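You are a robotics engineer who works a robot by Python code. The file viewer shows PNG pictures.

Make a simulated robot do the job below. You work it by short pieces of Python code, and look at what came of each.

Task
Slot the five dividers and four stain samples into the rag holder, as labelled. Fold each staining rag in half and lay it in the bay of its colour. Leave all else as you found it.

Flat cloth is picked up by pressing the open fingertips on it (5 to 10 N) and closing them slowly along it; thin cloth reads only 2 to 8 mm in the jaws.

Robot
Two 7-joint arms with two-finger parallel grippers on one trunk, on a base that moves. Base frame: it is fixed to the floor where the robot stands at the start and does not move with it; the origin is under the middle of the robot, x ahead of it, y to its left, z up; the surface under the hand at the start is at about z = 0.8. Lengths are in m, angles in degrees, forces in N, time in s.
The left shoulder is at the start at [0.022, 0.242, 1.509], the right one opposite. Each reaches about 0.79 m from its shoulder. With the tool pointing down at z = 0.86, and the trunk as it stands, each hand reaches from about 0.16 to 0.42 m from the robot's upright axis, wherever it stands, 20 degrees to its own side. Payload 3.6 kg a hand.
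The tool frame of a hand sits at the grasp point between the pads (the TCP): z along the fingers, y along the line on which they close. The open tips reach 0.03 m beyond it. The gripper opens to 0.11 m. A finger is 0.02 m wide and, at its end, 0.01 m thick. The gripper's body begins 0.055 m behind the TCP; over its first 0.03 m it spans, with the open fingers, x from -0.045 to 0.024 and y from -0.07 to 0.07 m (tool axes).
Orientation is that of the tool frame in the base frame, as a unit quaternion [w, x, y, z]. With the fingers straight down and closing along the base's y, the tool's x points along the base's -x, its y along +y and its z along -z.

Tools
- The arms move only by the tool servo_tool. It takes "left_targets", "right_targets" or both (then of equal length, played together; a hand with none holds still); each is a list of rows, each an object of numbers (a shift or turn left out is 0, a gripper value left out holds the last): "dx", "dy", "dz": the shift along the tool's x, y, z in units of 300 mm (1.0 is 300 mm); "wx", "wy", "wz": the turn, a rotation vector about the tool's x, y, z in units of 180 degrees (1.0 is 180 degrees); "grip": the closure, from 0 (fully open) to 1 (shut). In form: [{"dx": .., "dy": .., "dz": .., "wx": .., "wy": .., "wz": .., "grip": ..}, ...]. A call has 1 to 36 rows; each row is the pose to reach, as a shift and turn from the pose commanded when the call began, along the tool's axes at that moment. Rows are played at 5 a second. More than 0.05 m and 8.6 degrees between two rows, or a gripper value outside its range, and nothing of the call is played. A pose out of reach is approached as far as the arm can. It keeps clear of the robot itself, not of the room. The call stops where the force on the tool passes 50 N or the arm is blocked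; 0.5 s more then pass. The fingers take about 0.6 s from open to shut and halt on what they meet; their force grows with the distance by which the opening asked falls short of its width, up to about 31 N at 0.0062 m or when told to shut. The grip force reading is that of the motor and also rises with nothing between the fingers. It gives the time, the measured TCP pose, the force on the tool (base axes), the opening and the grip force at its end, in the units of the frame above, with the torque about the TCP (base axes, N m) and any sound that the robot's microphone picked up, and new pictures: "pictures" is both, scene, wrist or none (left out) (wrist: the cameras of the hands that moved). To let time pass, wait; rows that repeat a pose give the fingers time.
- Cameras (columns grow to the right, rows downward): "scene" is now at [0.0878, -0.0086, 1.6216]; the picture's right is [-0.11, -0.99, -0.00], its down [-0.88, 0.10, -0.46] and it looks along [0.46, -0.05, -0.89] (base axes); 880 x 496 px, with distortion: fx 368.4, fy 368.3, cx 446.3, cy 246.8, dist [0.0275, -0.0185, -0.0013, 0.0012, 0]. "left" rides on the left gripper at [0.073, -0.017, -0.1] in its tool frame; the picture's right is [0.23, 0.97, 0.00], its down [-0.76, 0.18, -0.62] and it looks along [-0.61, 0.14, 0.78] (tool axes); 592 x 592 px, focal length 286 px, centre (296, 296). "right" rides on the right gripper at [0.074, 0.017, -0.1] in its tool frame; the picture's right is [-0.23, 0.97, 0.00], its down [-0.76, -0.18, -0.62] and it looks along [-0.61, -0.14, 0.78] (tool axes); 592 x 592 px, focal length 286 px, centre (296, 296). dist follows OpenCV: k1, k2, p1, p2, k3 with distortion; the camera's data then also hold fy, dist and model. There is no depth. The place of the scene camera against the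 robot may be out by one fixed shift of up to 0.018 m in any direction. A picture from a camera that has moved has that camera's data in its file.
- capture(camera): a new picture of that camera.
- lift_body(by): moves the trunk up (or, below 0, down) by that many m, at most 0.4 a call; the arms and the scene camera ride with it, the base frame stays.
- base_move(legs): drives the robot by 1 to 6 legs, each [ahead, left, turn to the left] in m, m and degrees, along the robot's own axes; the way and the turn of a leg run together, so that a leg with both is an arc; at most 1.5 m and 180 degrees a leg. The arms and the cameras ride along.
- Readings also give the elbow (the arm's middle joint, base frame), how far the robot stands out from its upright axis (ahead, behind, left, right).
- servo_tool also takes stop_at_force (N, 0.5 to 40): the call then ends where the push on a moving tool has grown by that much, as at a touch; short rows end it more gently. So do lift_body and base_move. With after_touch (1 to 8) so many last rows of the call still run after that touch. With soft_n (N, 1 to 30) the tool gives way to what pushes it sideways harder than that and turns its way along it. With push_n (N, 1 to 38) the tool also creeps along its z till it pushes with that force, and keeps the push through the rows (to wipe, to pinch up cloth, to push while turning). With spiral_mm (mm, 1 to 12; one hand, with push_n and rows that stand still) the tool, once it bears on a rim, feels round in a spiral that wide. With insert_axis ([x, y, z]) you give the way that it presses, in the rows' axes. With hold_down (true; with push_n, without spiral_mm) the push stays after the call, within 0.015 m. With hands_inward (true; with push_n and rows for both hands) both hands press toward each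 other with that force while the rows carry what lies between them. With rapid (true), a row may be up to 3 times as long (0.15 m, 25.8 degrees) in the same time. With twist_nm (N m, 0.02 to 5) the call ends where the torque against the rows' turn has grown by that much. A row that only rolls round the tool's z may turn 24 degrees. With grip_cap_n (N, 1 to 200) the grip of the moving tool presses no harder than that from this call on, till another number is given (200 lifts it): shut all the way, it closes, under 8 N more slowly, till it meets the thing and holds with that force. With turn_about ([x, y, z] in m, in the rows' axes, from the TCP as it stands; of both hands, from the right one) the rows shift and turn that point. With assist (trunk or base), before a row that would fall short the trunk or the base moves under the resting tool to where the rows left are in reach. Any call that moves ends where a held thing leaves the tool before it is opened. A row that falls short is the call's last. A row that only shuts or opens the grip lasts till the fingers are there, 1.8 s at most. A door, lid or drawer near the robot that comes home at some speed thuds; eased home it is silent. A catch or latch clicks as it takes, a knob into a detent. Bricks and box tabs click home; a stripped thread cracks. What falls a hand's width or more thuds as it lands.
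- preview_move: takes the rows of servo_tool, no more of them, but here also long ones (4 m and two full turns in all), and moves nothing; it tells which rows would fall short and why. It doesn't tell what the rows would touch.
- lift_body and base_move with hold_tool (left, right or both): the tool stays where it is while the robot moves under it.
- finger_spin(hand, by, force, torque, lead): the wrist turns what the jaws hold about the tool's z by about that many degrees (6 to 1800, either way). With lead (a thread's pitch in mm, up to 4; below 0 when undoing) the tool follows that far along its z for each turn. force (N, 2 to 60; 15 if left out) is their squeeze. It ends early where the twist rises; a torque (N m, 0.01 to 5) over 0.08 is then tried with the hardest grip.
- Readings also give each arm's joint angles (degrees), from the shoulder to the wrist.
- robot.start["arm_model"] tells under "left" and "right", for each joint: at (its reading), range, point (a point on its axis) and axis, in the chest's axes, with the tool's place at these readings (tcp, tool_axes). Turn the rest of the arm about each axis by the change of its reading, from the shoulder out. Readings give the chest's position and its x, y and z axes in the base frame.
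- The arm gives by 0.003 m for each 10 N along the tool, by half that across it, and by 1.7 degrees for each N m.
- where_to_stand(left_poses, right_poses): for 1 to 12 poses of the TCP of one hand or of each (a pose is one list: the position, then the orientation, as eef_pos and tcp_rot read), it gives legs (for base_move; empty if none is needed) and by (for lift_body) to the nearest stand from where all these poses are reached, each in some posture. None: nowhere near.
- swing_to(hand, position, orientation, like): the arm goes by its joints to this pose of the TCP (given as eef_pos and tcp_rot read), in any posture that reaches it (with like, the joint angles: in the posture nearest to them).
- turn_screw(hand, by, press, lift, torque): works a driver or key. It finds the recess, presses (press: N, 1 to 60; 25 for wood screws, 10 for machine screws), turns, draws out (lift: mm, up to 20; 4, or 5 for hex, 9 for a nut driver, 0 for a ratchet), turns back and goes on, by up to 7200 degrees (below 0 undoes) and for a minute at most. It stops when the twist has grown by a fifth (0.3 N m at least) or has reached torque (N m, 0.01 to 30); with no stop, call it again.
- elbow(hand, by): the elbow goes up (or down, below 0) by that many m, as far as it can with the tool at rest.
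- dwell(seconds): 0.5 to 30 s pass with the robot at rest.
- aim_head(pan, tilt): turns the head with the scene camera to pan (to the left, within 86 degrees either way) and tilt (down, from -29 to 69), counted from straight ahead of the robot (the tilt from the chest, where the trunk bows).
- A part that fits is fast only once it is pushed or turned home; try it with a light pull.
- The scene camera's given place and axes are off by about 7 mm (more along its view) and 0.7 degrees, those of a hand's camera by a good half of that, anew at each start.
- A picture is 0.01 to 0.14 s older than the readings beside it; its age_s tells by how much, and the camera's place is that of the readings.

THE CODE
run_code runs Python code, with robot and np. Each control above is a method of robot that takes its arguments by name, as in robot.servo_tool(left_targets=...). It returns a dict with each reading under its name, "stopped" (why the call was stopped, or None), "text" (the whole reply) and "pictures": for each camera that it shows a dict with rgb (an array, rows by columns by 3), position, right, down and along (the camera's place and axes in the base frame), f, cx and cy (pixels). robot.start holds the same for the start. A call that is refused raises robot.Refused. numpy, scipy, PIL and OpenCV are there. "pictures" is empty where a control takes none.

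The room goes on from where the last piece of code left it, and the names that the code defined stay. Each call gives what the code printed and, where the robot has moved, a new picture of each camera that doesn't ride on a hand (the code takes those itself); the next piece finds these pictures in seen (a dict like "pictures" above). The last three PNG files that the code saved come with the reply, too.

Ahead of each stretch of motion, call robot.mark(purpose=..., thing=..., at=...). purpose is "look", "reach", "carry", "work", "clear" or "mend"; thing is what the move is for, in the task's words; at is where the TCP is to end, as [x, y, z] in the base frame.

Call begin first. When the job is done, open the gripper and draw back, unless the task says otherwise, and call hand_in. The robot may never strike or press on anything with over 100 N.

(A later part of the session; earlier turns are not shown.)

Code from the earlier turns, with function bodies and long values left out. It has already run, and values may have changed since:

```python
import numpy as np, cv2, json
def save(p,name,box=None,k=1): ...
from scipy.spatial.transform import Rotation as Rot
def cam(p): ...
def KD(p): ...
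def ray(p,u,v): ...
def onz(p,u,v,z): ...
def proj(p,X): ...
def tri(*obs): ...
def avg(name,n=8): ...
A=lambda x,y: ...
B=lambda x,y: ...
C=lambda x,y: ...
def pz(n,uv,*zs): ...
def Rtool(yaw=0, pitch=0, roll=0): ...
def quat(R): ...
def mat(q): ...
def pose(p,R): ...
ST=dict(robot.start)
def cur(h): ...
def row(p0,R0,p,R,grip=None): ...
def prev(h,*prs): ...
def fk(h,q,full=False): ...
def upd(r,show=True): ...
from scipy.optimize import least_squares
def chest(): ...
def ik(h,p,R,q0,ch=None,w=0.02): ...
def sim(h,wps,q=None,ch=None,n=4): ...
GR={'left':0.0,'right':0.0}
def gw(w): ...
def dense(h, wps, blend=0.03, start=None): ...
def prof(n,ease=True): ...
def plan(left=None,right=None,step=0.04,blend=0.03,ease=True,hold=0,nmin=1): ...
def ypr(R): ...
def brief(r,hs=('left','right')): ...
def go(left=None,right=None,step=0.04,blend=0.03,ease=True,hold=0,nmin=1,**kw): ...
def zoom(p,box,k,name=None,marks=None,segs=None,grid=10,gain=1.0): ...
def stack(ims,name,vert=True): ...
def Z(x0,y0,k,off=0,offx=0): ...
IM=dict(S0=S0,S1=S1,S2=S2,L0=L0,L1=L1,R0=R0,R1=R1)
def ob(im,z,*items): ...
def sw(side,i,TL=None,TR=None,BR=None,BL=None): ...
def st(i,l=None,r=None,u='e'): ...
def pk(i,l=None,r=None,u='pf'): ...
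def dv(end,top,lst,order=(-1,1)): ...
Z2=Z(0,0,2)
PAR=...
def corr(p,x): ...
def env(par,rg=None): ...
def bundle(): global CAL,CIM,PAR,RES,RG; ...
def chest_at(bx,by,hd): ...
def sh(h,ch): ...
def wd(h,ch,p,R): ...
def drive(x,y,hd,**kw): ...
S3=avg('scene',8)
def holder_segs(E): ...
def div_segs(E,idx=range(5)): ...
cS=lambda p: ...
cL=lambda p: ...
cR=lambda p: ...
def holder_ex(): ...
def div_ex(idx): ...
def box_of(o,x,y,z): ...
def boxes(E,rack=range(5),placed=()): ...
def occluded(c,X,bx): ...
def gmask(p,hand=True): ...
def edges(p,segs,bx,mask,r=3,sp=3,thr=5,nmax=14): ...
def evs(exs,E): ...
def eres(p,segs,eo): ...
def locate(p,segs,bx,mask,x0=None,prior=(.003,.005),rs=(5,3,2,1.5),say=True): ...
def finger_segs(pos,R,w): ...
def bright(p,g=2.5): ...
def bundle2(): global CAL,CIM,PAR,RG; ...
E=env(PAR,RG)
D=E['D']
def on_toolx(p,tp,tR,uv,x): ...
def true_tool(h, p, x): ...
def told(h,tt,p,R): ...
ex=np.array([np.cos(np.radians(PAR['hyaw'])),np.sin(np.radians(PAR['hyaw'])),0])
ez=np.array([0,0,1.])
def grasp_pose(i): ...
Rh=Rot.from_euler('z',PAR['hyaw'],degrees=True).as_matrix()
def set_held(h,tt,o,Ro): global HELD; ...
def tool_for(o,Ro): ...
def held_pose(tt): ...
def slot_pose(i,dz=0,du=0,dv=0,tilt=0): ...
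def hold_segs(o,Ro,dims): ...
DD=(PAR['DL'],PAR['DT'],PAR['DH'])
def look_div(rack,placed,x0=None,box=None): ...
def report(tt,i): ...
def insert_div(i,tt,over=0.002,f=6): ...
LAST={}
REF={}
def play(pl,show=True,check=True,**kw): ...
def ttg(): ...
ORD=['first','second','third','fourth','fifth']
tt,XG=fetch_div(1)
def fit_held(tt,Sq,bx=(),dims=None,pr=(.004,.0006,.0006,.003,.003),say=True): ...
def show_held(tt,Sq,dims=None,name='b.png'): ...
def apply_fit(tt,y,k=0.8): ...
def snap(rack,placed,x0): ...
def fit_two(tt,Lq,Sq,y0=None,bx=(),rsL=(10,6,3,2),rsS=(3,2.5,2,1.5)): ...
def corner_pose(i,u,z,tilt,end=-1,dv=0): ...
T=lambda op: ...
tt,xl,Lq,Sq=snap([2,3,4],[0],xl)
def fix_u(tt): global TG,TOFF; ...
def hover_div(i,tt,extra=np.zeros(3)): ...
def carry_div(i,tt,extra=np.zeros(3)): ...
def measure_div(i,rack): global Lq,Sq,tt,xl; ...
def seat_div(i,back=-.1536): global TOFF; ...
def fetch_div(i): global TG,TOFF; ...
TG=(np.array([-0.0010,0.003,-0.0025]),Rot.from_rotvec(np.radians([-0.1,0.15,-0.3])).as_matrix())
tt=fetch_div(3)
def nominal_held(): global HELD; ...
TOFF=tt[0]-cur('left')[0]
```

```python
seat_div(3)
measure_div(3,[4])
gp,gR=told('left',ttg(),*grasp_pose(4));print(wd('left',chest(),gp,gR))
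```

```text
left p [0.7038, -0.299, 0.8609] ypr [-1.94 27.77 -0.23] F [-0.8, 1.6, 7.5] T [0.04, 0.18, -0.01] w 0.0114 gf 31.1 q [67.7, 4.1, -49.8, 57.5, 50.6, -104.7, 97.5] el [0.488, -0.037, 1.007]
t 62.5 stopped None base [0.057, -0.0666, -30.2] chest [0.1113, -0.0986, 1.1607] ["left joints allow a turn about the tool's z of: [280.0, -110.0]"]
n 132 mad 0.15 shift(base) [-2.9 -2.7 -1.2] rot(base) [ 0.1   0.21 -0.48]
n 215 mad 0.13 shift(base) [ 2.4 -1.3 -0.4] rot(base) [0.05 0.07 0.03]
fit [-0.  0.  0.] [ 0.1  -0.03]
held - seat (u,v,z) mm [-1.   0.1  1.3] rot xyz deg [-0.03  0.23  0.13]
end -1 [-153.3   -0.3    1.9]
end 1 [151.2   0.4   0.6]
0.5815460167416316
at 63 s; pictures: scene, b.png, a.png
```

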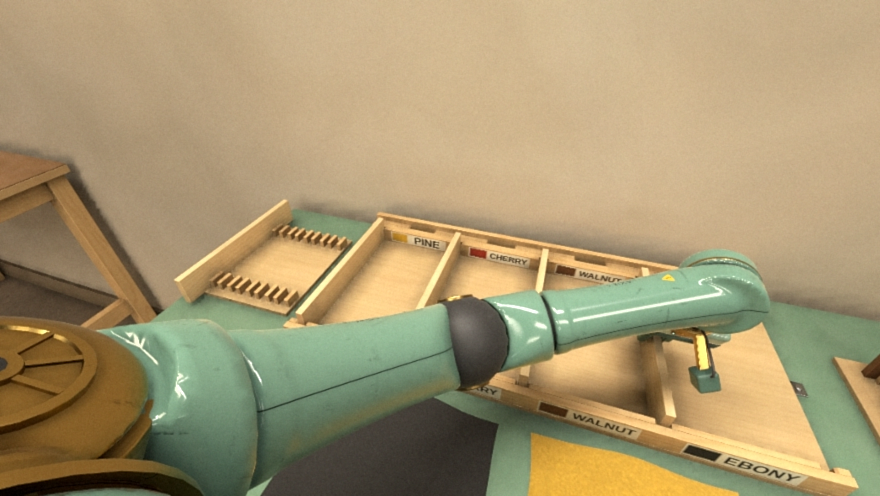

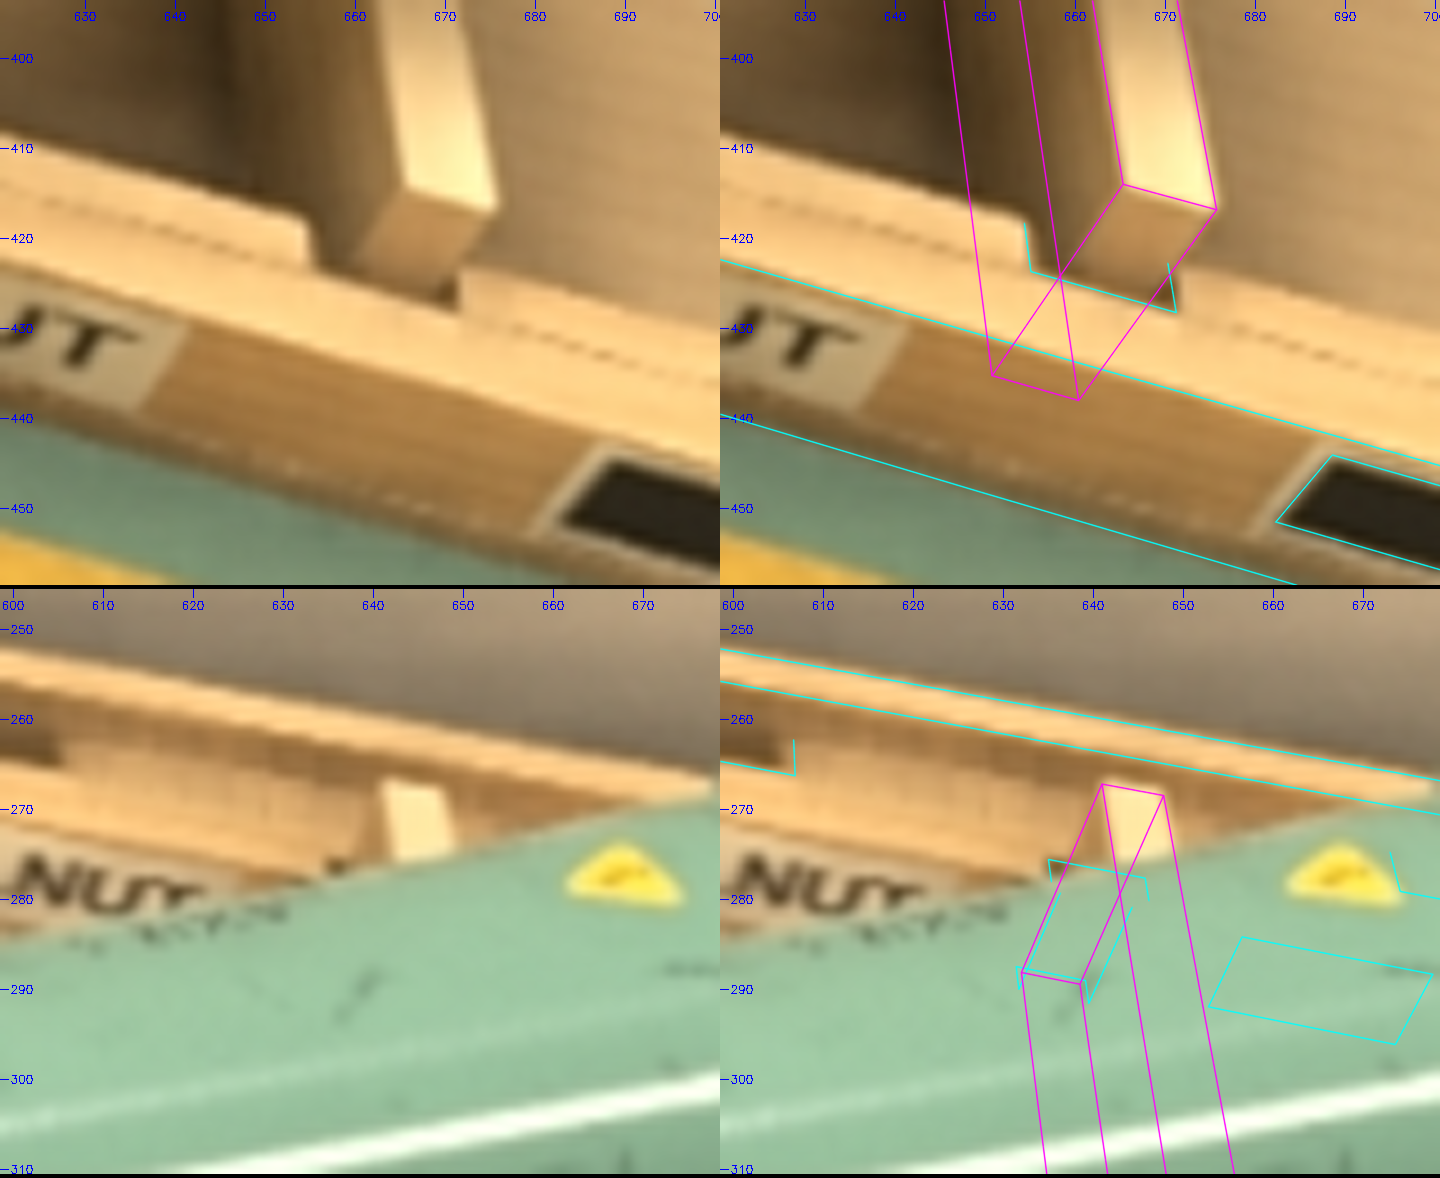

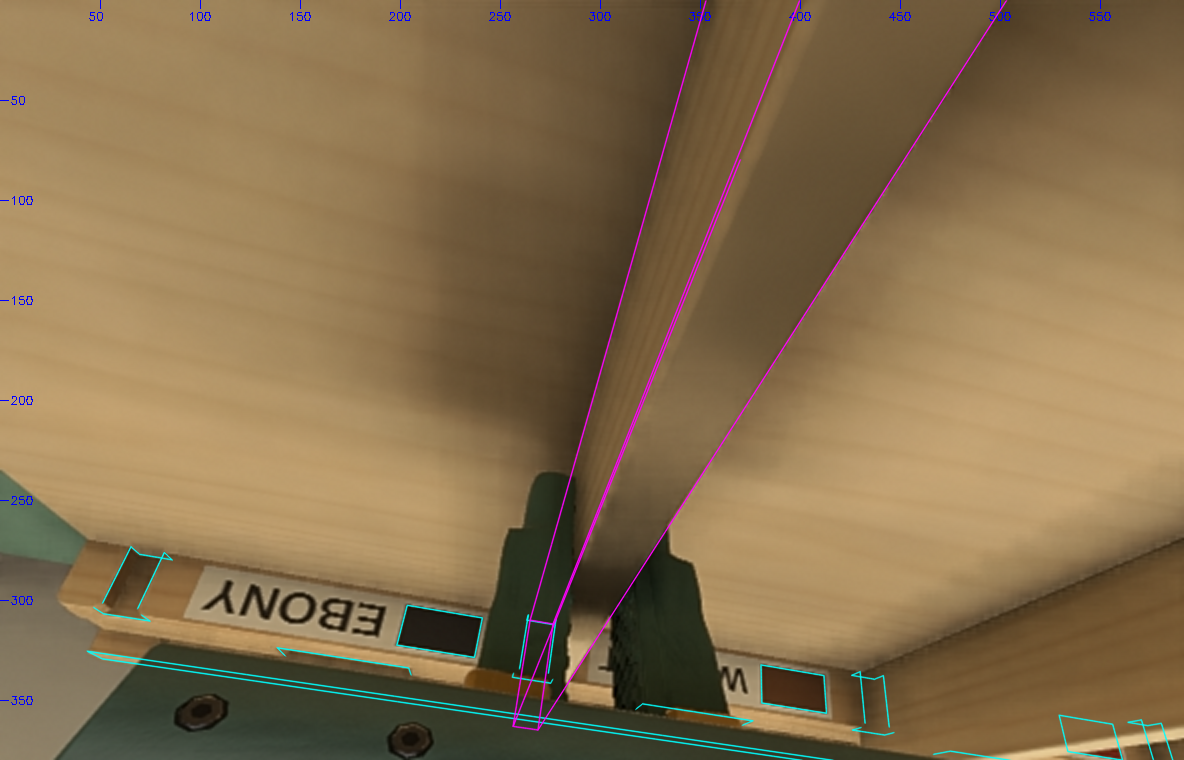

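```python
for uv in [(748,256),(862,470),(875,440),(879,290)]:print(uv,onz(cS(S3),*uv,0),onz(cS(S3),*uv,.3))
TG=(np.array([-0.0010,0.0042,-0.0022]),Rot.from_rotvec(np.radians([-0.1,0.15,-0.3])).as_matrix())
p0,R0_=cur('left');gp,gR=told('left',ttg(),*grasp_pose(4));REF['left']=LAST['left']
robot.mark(purpose='reach',thing='fifth divider',at=gp.tolist())
o=gw(0.028);GR['left']=o
pl=plan(left=[(p0+ez*0.06,R0_),(gp+ez*0.06,gR),(gp,gR)],step=0.047,blend=0.02)
pl['left']=[(p0,R0_,gw(0.02)),(p0,R0_,o)]+pl['left']+[(gp,gR,gw(0.024)),(gp,gR,gw(0.019)),(gp,gR,1.0),(gp,gR,1.0)]
r=play(pl)
save(avg('left',2),'a.png',k=1.5)
assert 0.0105<ST['left_width']<0.0125
nominal_held()
SB=(0.045,-0.36,-40)
def before_drive(p,R,to):
    b=ST['robot x, y, heading'];dR=Rot.from_euler('z',b[2]-to[2],degrees=True).as_matrix()
    return np.array([b[0],b[1],0])+dR@(np.array(p)-[to[0],to[1],0]),dR@R
TG2=(np.array([-0.0025,-0.002,-0.0015]),Rot.from_rotvec(np.radians([0.1,0.1,-0.45])).as_matrix())
tp,tR=cur('left');hp,hR=hover_div(4,(tp+TG2[0],TG2[1]@tR))
bp,bR=before_drive(hp+ez*0.045,hR,SB);print(hp,bp,ypr(bR))
robot.mark(purpose='carry',thing='fifth divider to its slots',at=(hp-ez*0.042).tolist())
r=go(left=[(tp+ez*0.085,tR),(bp,bR)],step=0.045,blend=0.025)
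```

```text
(748, 256) [ 0.7815 -2.7665  0.    ] [ 0.6563 -2.1764  0.3   ]
(862, 470) [-0.0368 -1.703   0.    ] [ 0.0242 -1.3548  0.3   ]
(875, 440) [-0.0284 -1.8808  0.    ] [ 0.0308 -1.4922  0.3   ]
(879, 290) [ 0.2309 -3.0299  0.    ] [ 0.2311 -2.3798  0.3   ]
left p [0.7391, 0.4931, 0.8625] ypr [-2.31 27.79  0.22] F [-0.2, 0.3, 0.0] T [-0.04, 0.0, -0.03] w 0.0114 gf 30.9 q [4.6, 63.9, 40.8, 44.9, 85.0, -81.5, -8.5] el [0.4028, 0.3449, 1.0361]
t 68.9 stopped None base [0.0571, -0.0666, -30.2] chest [0.1121, -0.0988, 1.1608] ["left joints allow a turn about the tool's z of: [160.0, -180.0]"]
[ 0.6963 -0.4837  0.9017] [ 0.72   -0.0777  0.9467] [ 7.5  30.   -0.19]
left p [0.7194, -0.0783, 0.9477] ypr [ 7.5  29.94 -0.35] F [-0.3, 0.4, -1.0] T [-0.05, -0.04, -0.03] w 0.0114 gf 30.9 q [57.1, 38.3, -37.3, 102.2, 79.9, -135.4, 118.3] el [0.5161, 0.155, 1.001]
t 72.5 stopped None base [0.0571, -0.0666, -30.2] chest [0.1123, -0.0993, 1.1607] ["left joints allow a turn about the tool's z of: [290.0, -130.0]"]
at 73 s; pictures: scene, a.png
```

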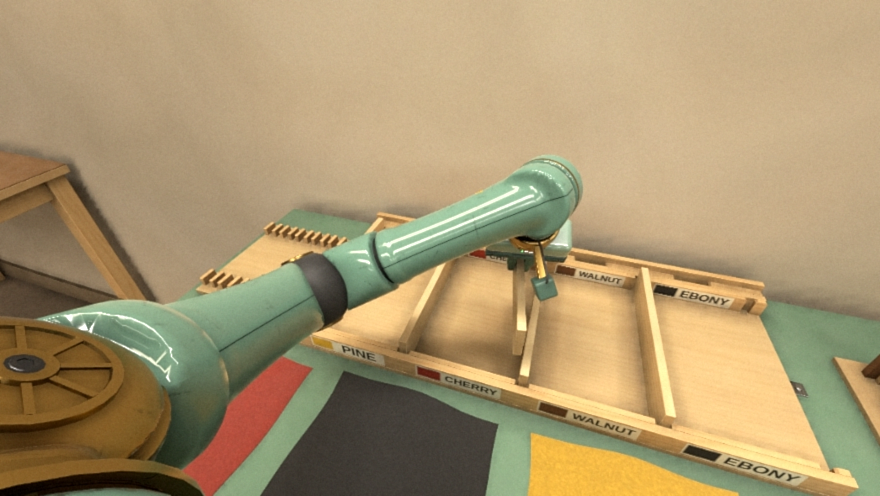

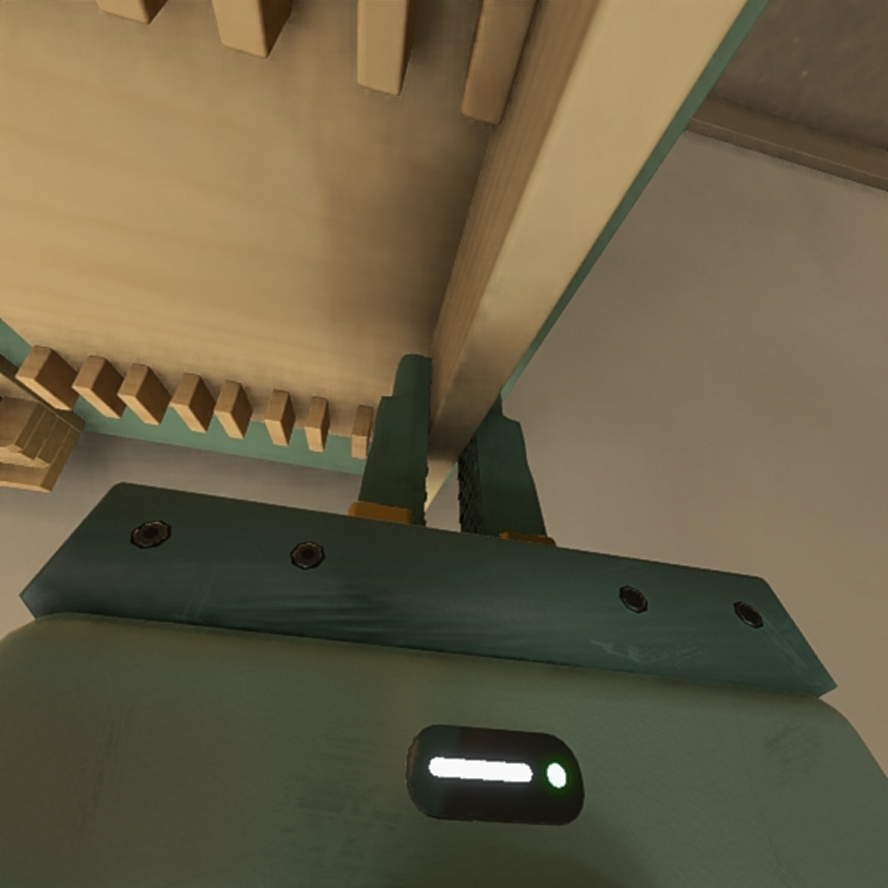

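```python
r=drive(*SB)
r=go(left=[(hp,hR)],step=0.025)
robot.mark(purpose='look',thing='fifth divider and stain samples',at=ST['left_eef_pos'])
r=upd(robot.aim_head(pan=28,tilt=36),False)
TOFF=TG2[0]
measure_div(4,[])
```

```text
left p [0.6987, -0.4804, 0.9474] ypr [-2.23 29.91 -0.35] F [0.0, 0.3, -1.2] T [-0.04, -0.01, -0.02] w 0.0114 gf 31.5 q [57.1, 38.4, -37.2, 102.2, 79.9, -135.2, 118.1] el [0.5371, -0.2163, 1.0011]
right p [0.076, -1.0306, 1.0589] ypr [-49.8   35.    -0.19] F [0.0, -0.9, -0.3] T [0.08, -0.03, 0.04] w 0.11 gf 0.1 q [34.0, 112.1, -27.9, 118.5, 101.4, -56.9, 51.8] el [-0.246, -0.8111, 1.2629]
t 75.2 stopped None base [0.0463, -0.3574, -39.7] chest [0.0964, -0.3994, 1.1607] []
left p [0.6965, -0.4829, 0.9013] ypr [-2.23 30.02 -0.35] F [0.1, 0.5, -1.0] T [-0.07, 0.02, -0.05] w 0.0114 gf 31.3 q [52.5, 37.7, -38.8, 100.2, 70.1, -125.6, 113.1] el [0.5251, -0.211, 0.9829]
t 76.0 stopped None base [0.0463, -0.3571, -39.7] chest [0.0963, -0.3984, 1.1606] ["left joints allow a turn about the tool's z of: [290.0, -130.0]"]
n 106 mad 0.12 shift(base) [-1.5 -4.6 -3. ] rot(base) [ 0.25  0.04 -0.24]
n 172 mad 0.14 shift(base) [ 0.4 -2.9 -0.2] rot(base) [0.04 0.06 0.04]
fit [ 0.9 -0.4 -0.3] [-0.53 -0.24]
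held - seat (u,v,z) mm [ 4.9 -2.  40.6] rot xyz deg [ 0.   -2.61  0.04]
end -1 [-147.2   -2.1   33.7]
end 1 [156.9  -1.9  47.6]
at 77 s; pictures: scene, b.png, a.png
```

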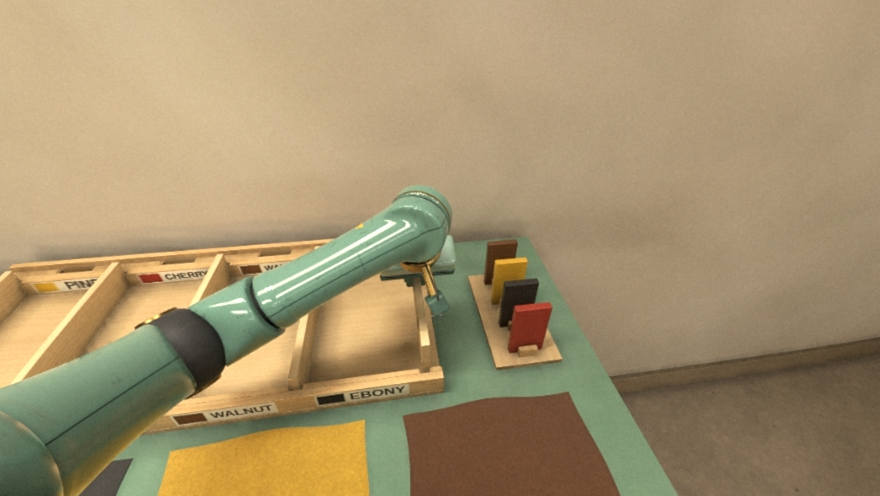

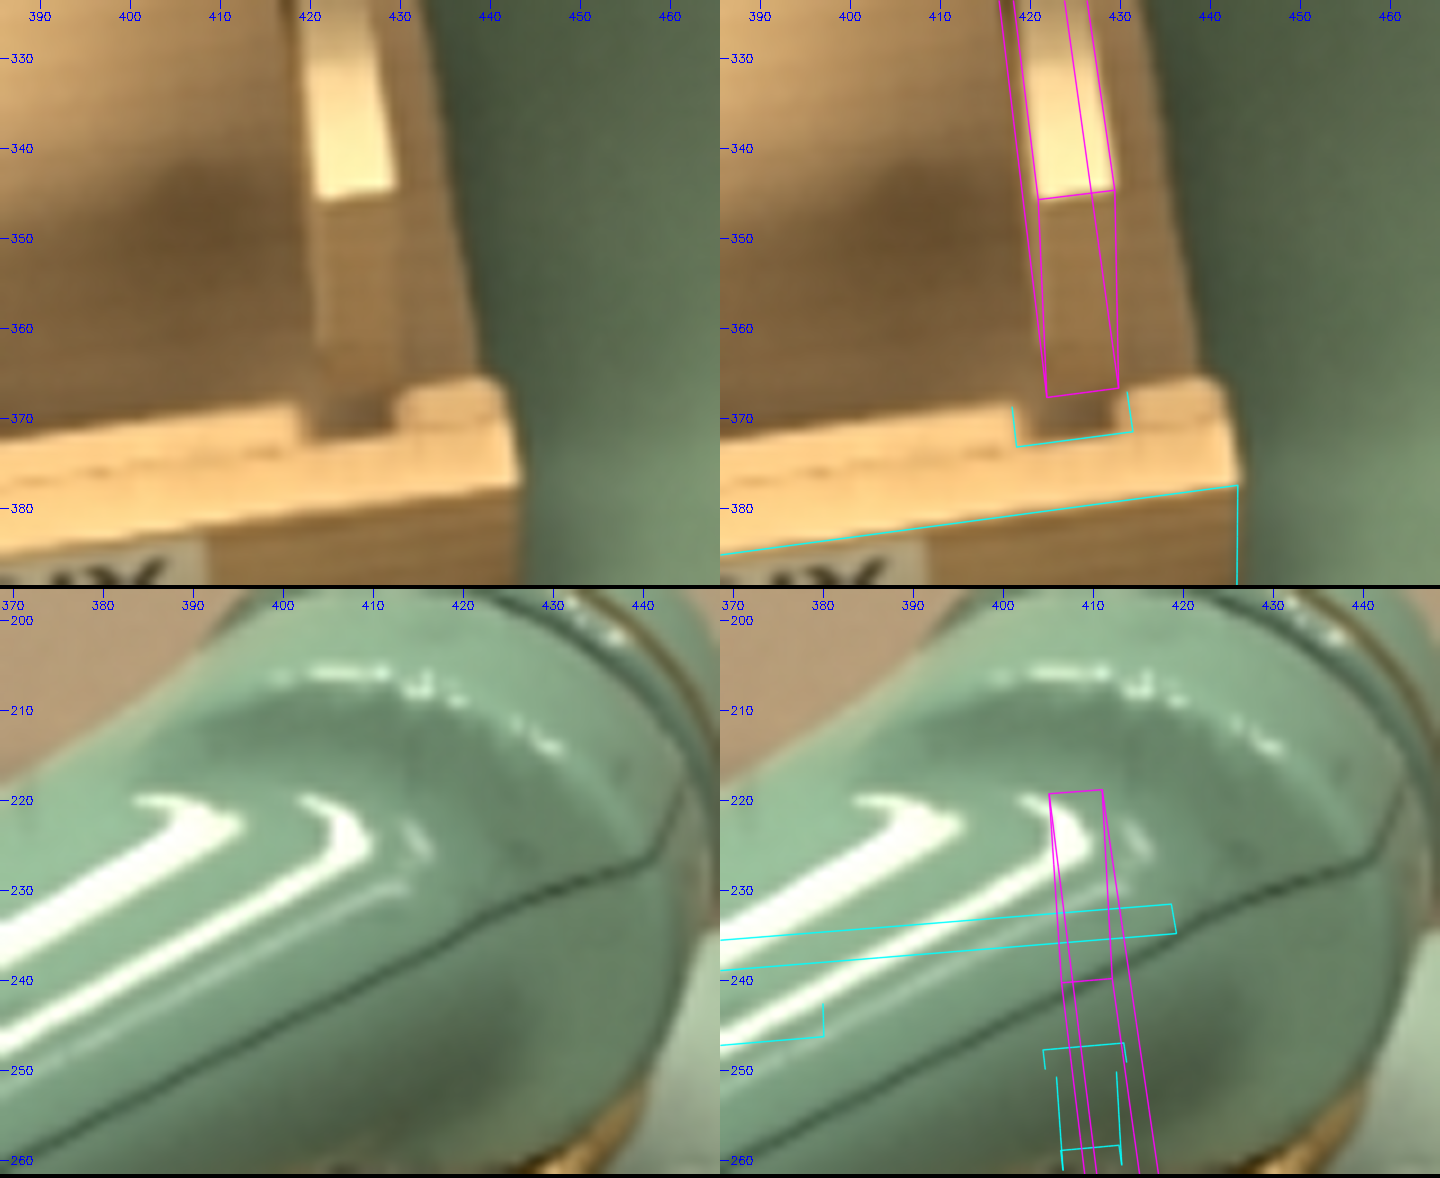

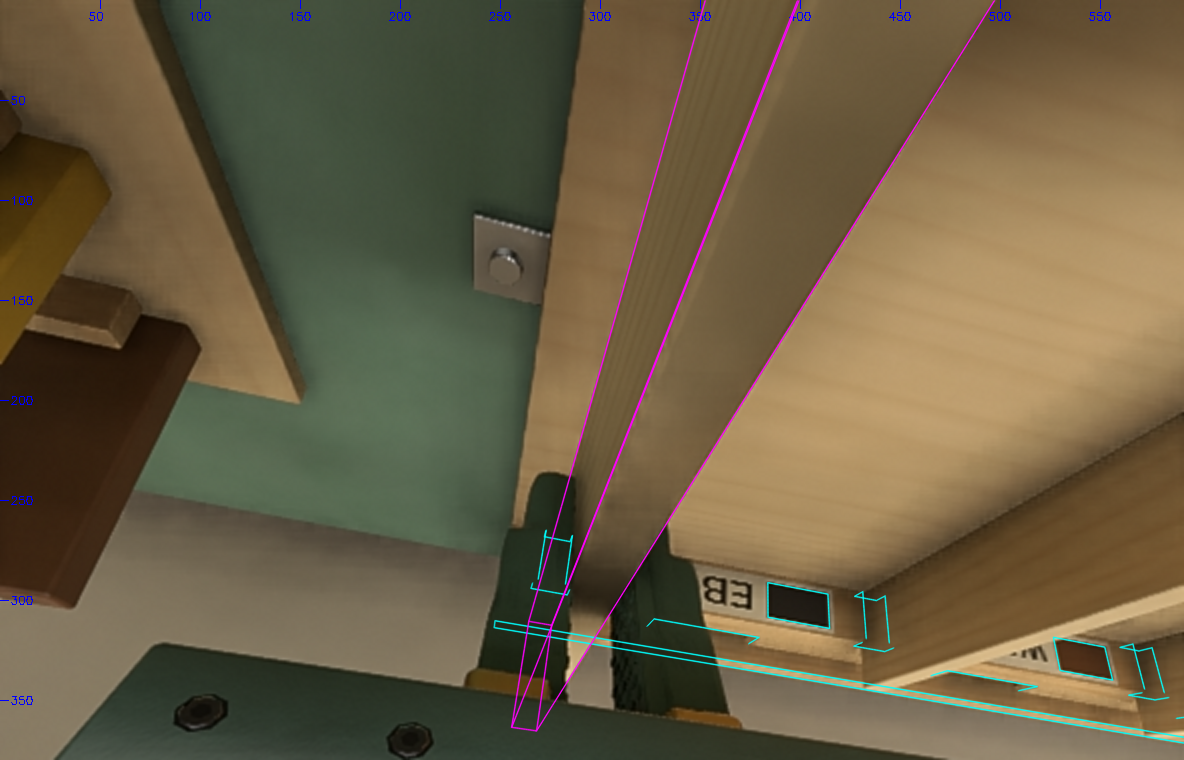

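```python
S6=Sq
seat_div(4,back=-.1530)
measure_div(4,[])
S7=cS(avg('scene',10))
zoom(S7,(450,225,580,380),7,'c.png')
```

```text
left p [0.6937, -0.4805, 0.862] ypr [-2.06 27.66 -0.2 ] F [2.2, 0.3, 4.1] T [-0.04, 0.01, -0.02] w 0.0114 gf 31.1 q [49.4, 37.2, -39.7, 96.9, 66.0, -118.7, 109.5] el [0.517, -0.207, 0.9721]
t 79.8 stopped None base [0.0463, -0.3571, -39.7] chest [0.0959, -0.3981, 1.1607] ["left joints allow a turn about the tool's z of: [290.0, -120.0]"]
n 56 mad 0.2 shift(base) [-2.3 -4.3 -3.1] rot(base) [ 0.15 -0.01 -0.28]
n 177 mad 0.14 shift(base) [ 0.7 -3.2 -0.1] rot(base) [0.08 0.1  0.04]
fit [-0.2 -0.1  0.3] [-0.01 -0.06]
held - seat (u,v,z) mm [-1.  -0.   0.7] rot xyz deg [ 0.05 -0.29  0.11]
end -1 [-153.3   -0.3   -0. ]
end 1 [151.2   0.2   1.5]
at 80 s; pictures: scene, b.png, a.png, c.png
```

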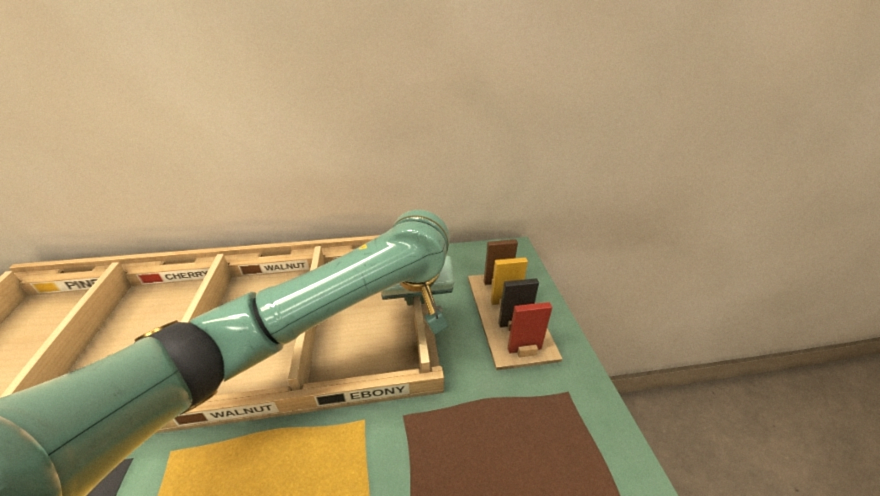

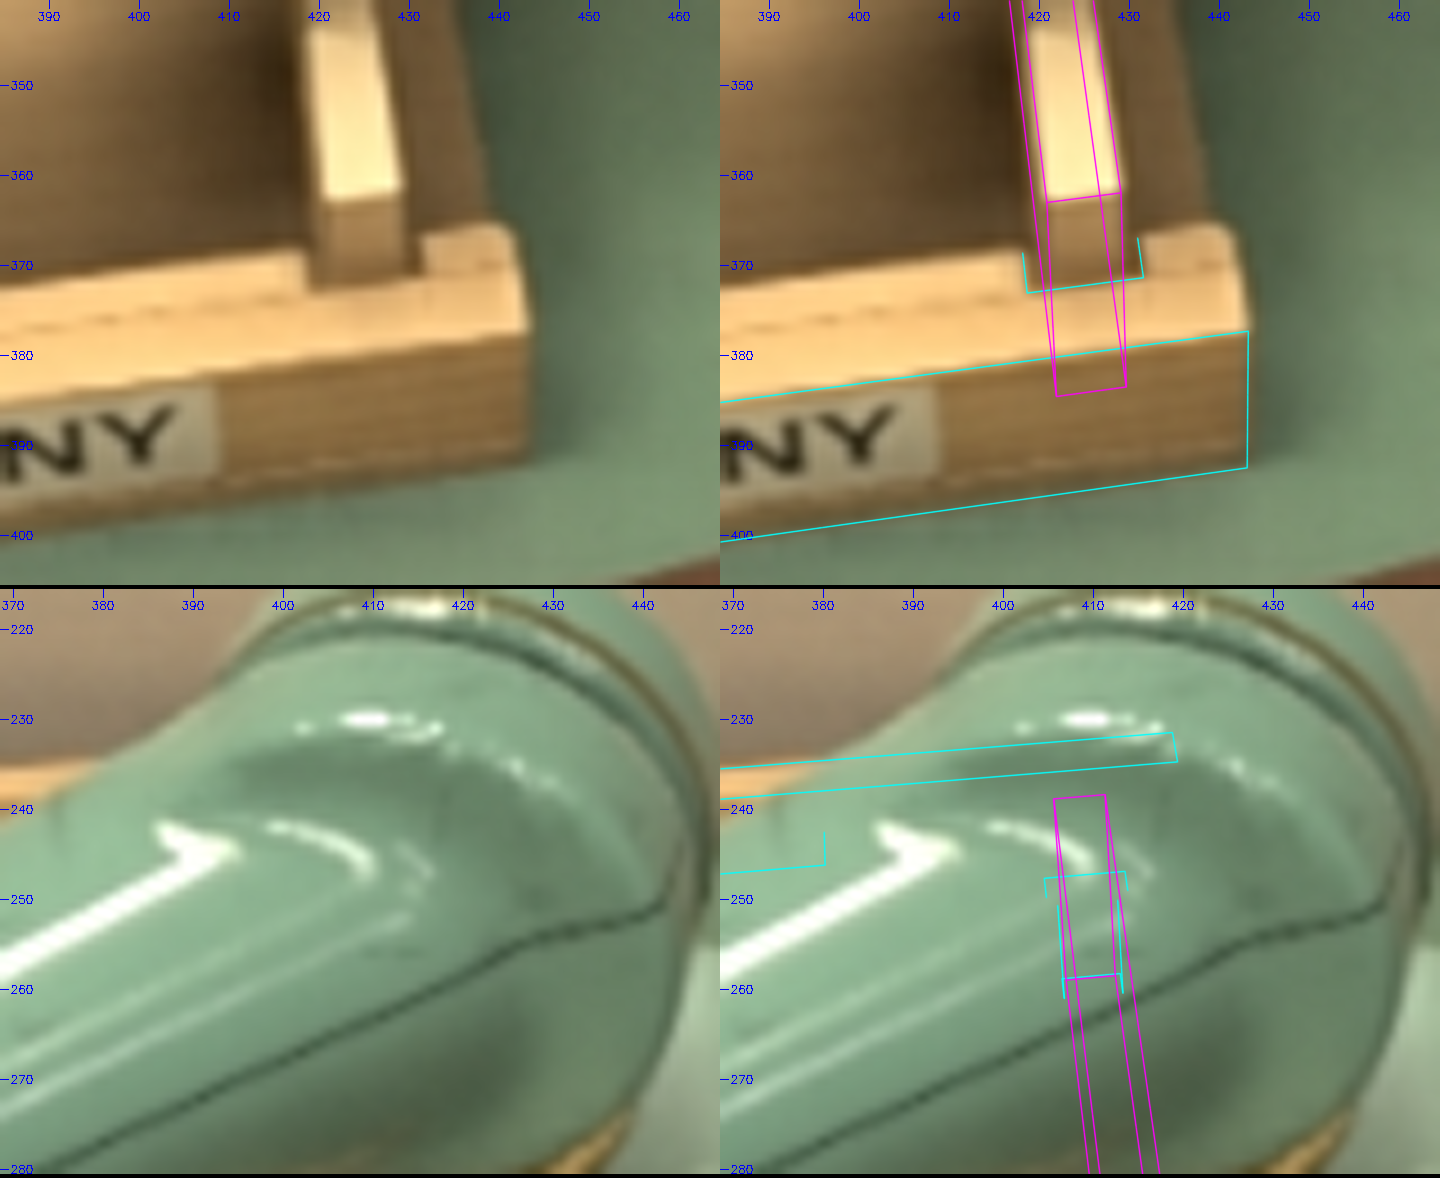

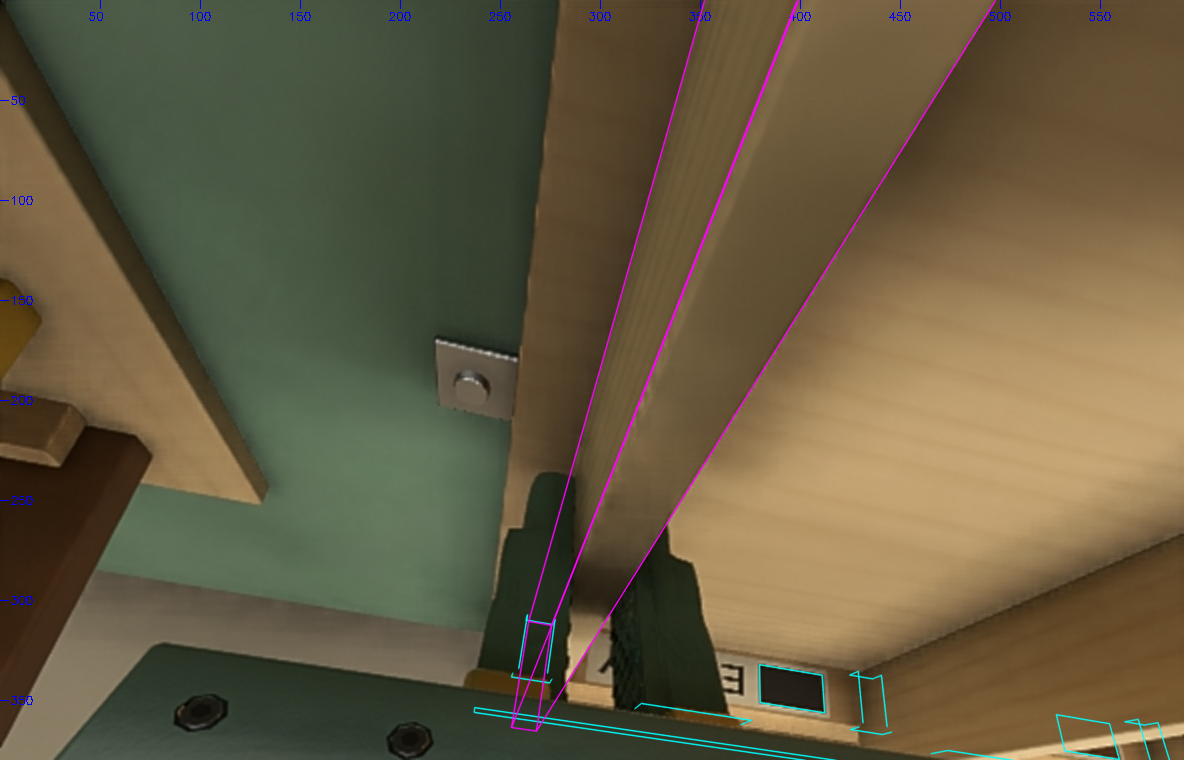

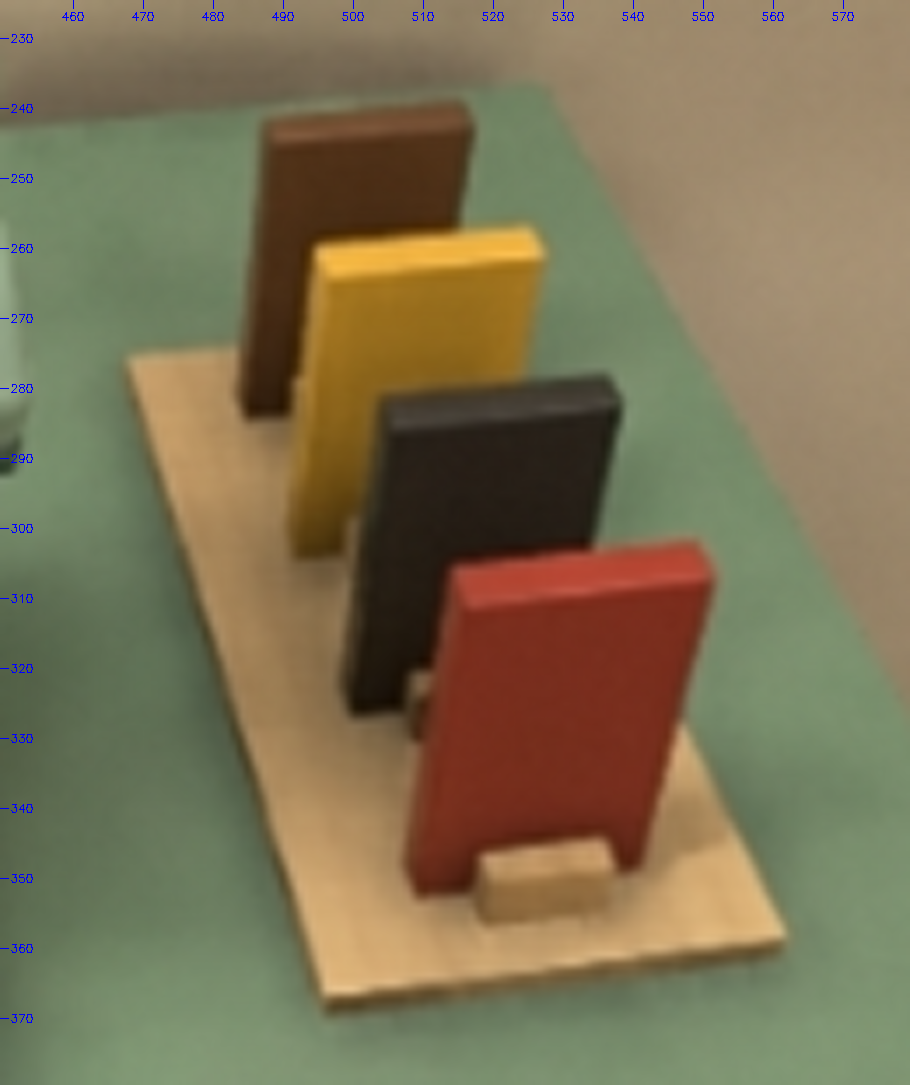

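```python
xs7,_=locate(S7,evs(holder_ex(),E),boxes(E,[],range(5)),gmask(S7,False),None,prior=(.002,.002),rs=(3,2,1.5));S7q=corr(S7,xs7)
def fin(k): return corr(corr(IM[k],CAL[k[0]]),CIM[k])
SP=dict(sx=.574,sy=-.648,syaw=-2.7,sp=.058,SW=.058,STh=.011,SH=.10,sz=.806)
def Sm(g,i,a,b,t):
    c,s=np.cos(np.radians(g['syaw'])),np.sin(np.radians(g['syaw']));u=i*g['sp']+a*g['STh']/2;v=b*g['SW']/2
    return np.array([g['sx']+c*u-s*v,g['sy']+s*u+c*v,g['sz']+t*g['SH']])
z=Z(450,225,7);so=[]
for i,pts in enumerate([[(451,567),(698,541),(715,580),(467,611),(418,896),(643,868)],[(379,397),(609,373),(623,407),(390,432),(352,715),None],[(314,246),(534,227),(546,259),(324,279),(296,558),None],[(262,121),(465,101),(474,128),(271,146),(246,419),None]]):
    for k,q in zip([(1,1,1),(1,-1,1),(-1,-1,1),(-1,1,1),(-1,1,0),(-1,-1,0)],pts):
        if q:so.append((S7q,(i,*k),z(*q)))
R1q=fin('R1')
for k,q in [((0,-1,1,0),(419,292)),((0,-1,1,1),(433,427)),((0,-1,-1,1),(348,452)),((0,1,1,1),(440,440)),((0,1,-1,1),(359,463)),((1,1,1,1),(484,477)),((1,1,-1,1),(413,497)),((2,1,1,1),(518,511)),((2,1,-1,1),(454,527)),((3,1,1,1),(545,535)),((3,1,-1,1),(487,549))]:so.append((R1q,k,Z2(*q)))
ks=list(SP);s=least_squares(lambda x:np.concatenate([proj(p,Sm(dict(zip(ks,x)),*k))-uv for p,k,uv in so]),list(SP.values()),x_scale='jac');SP=dict(zip(ks,s.x));print(SP,np.sqrt(np.mean(s.fun**2)))
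def samp_pose(i,g=None): g=g or SP;return Sm(g,i,0,0,0),Rot.from_euler('z',g['syaw'],degrees=True).as_matrix()
def samp_geo(idx,g=None):
    g=g or SP;hb=[hold_segs(*samp_pose(i,g),(g['STh'],g['SW'],g['SH'])) for i in idx]
    return (np.concatenate([a for a,b in hb]) if hb else np.zeros((0,2,3))),[b for a,b in hb]
views=[S7q,R1q,fin('R0'),fin('S0'),fin('S3'),fin('S1')]
for r_ in(2,1.5):
    sg,bx=samp_geo(range(4));eos=[edges(p,sg,bx,gmask(p,'right') if p['f']<300 else np.zeros(p['rgb'].shape[:2],bool),r_,thr=6) for p in views]
    def f(x):
        sg=samp_geo(range(4),dict(zip(ks,x)))[0];return np.concatenate([eres(p,sg,e)/.5 for p,e in zip(views,eos)])
    s=least_squares(f,list(SP.values()),x_scale='jac',loss='cauchy');SP=dict(zip(ks,s.x))
print({k:round(v,4) for k,v in SP.items()},np.median(abs(s.fun))*.5,'pocket',PAR['pb']-PAR['pf'],PAR['pw'])
sg=samp_geo(range(4))[0]
stack([zoom(S7q,(470,230,570,370),6,segs=sg),zoom(R1q,(160,130,290,285),6,segs=sg)],'a.png',False)
```

```text
n 180 mad 0.14 shift(base) [ 0.8 -3.2 -0.2] rot(base) [0.09 0.1  0.04]
{'sx': 0.5797960058170906, 'sy': -0.64946698759591, 'syaw': -2.7829771807673436, 'sp': 0.05513520170581734, 'SW': 0.05547741288754569, 'STh': 0.011680610332887881, 'SH': 0.09716753373853645, 'sz': 0.8108317447741158} 0.4720478207961428
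{'sx': 0.5801, 'sy': -0.6496, 'syaw': -2.6692, 'sp': 0.0552, 'SW': 0.0548, 'STh': 0.0118, 'SH': 0.0986, 'sz': 0.8093} 0.1855831653447547 pocket 0.013352512737592082 0.06220807196517614
at 80 s; pictures: a.png
```

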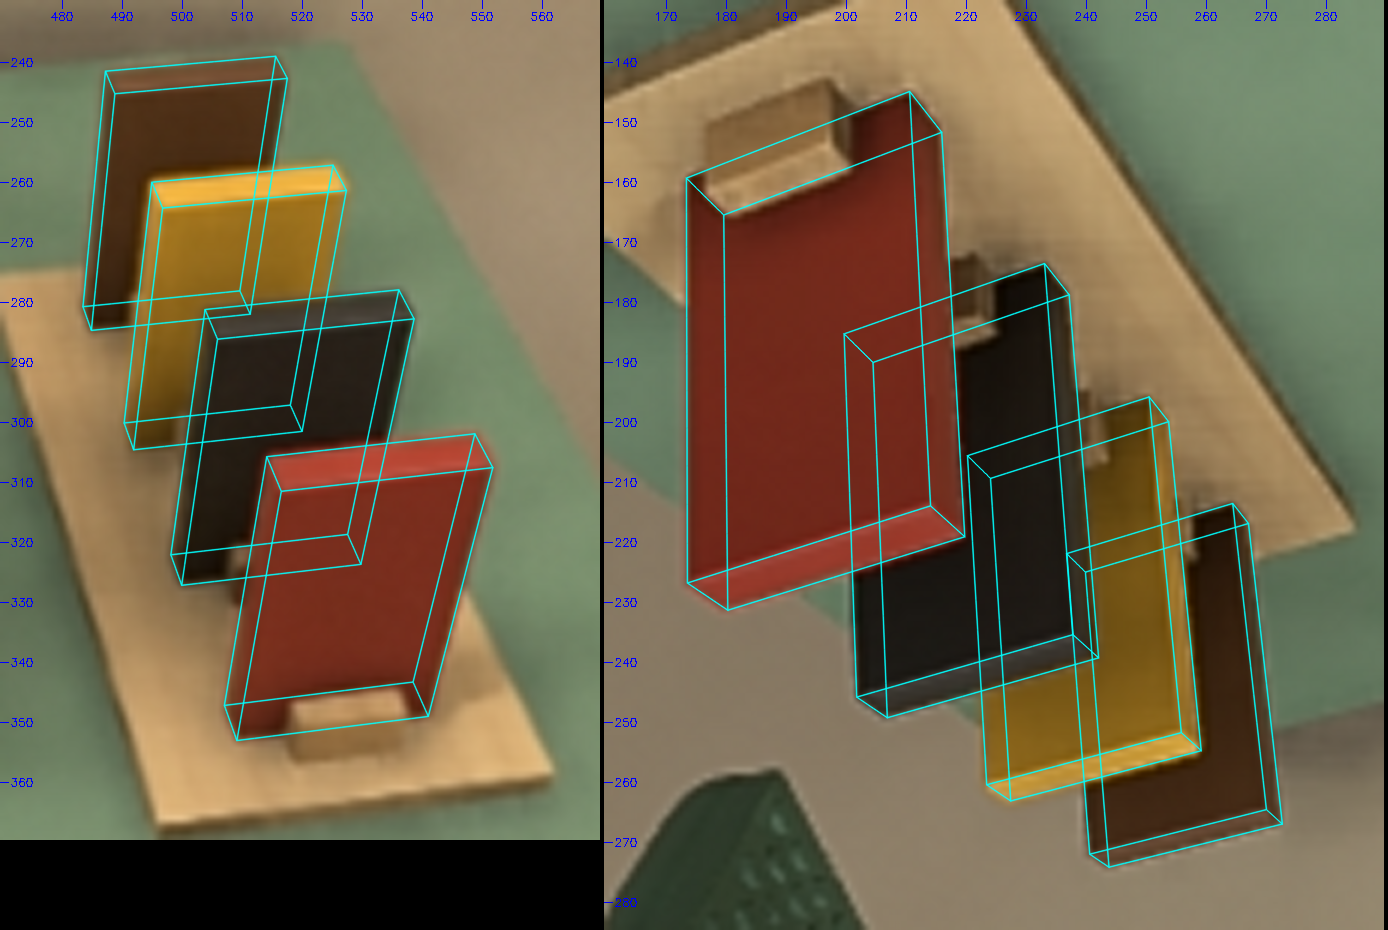

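```python
SD=(SP['STh'],SP['SW'],SP['SH']);SPIT=42
NAME=['cherry (red)','ebony (black)','pine (yellow)','walnut (brown)'];POCK=[1,3,0,2]
TG=(np.array([-0.002,-0.005,-0.0025]),Rot.from_rotvec(np.radians([0.15,0.1,-0.35])).as_matrix())
def fetch_samp(i,first_open,rise=0.10,depth=0.016,back=None):
    p0,R0_=cur('left');o,Ro=samp_pose(i)
    gp,gR=told('left',ttg(),o+ez*(SP['SH']-depth),Rtool(SP['syaw'],SPIT))
    if LAST.get('left') is not None:REF['left']=LAST['left']
    robot.mark(purpose='reach',thing=NAME[i]+' stain sample',at=gp.tolist())
    GR['left']=gw(first_open);o8=gw(0.078)
    w0=p0+ez*rise+(np.zeros(3) if back is None else back)
    pl=plan(left=[(w0,R0_),(gp+ez*0.075-ex*0.02,gR,o8),(gp,gR,o8)],step=0.045,blend=0.03)
    pl['left']=[(p0,R0_,gw(first_open-.008)),(p0,R0_,gw(first_open))]+pl['left']+[(gp,gR,gw(0.072)),(gp,gR,gw(0.064)),(gp,gR,gw(0.04)),(gp,gR,gw(0.04))]
    return play(pl)
r=fetch_samp(0,0.03)
Lp=cL(avg('left',5));sg,bx=samp_geo(range(4))
tp,tR=cur('left');x0=np.r_[cam(Lp)[1]@TG[0],0,0,0]
zoom(corr(Lp,x0),(0,0,592,400),2.4,'a.png',segs=list(sg)+holder_segs(E),grid=50)
```

```text
left p [0.582, -0.6448, 0.8944] ypr [-2.53 42.2   0.12] F [0.3, 0.7, 1.1] T [-0.04, -0.01, -0.03] w 0.0551 gf 31.2 q [75.8, 16.5, -79.6, 88.4, 71.8, -128.8, 147.0] el [0.5219, -0.3581, 1.0361]
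t 84.5 stopped None base [0.0463, -0.3571, -39.7] chest [0.0964, -0.3986, 1.16] ["left joints allow a turn about the tool's z of: [320.0, -80.0]"]
at 85 s; pictures: scene, a.png
```

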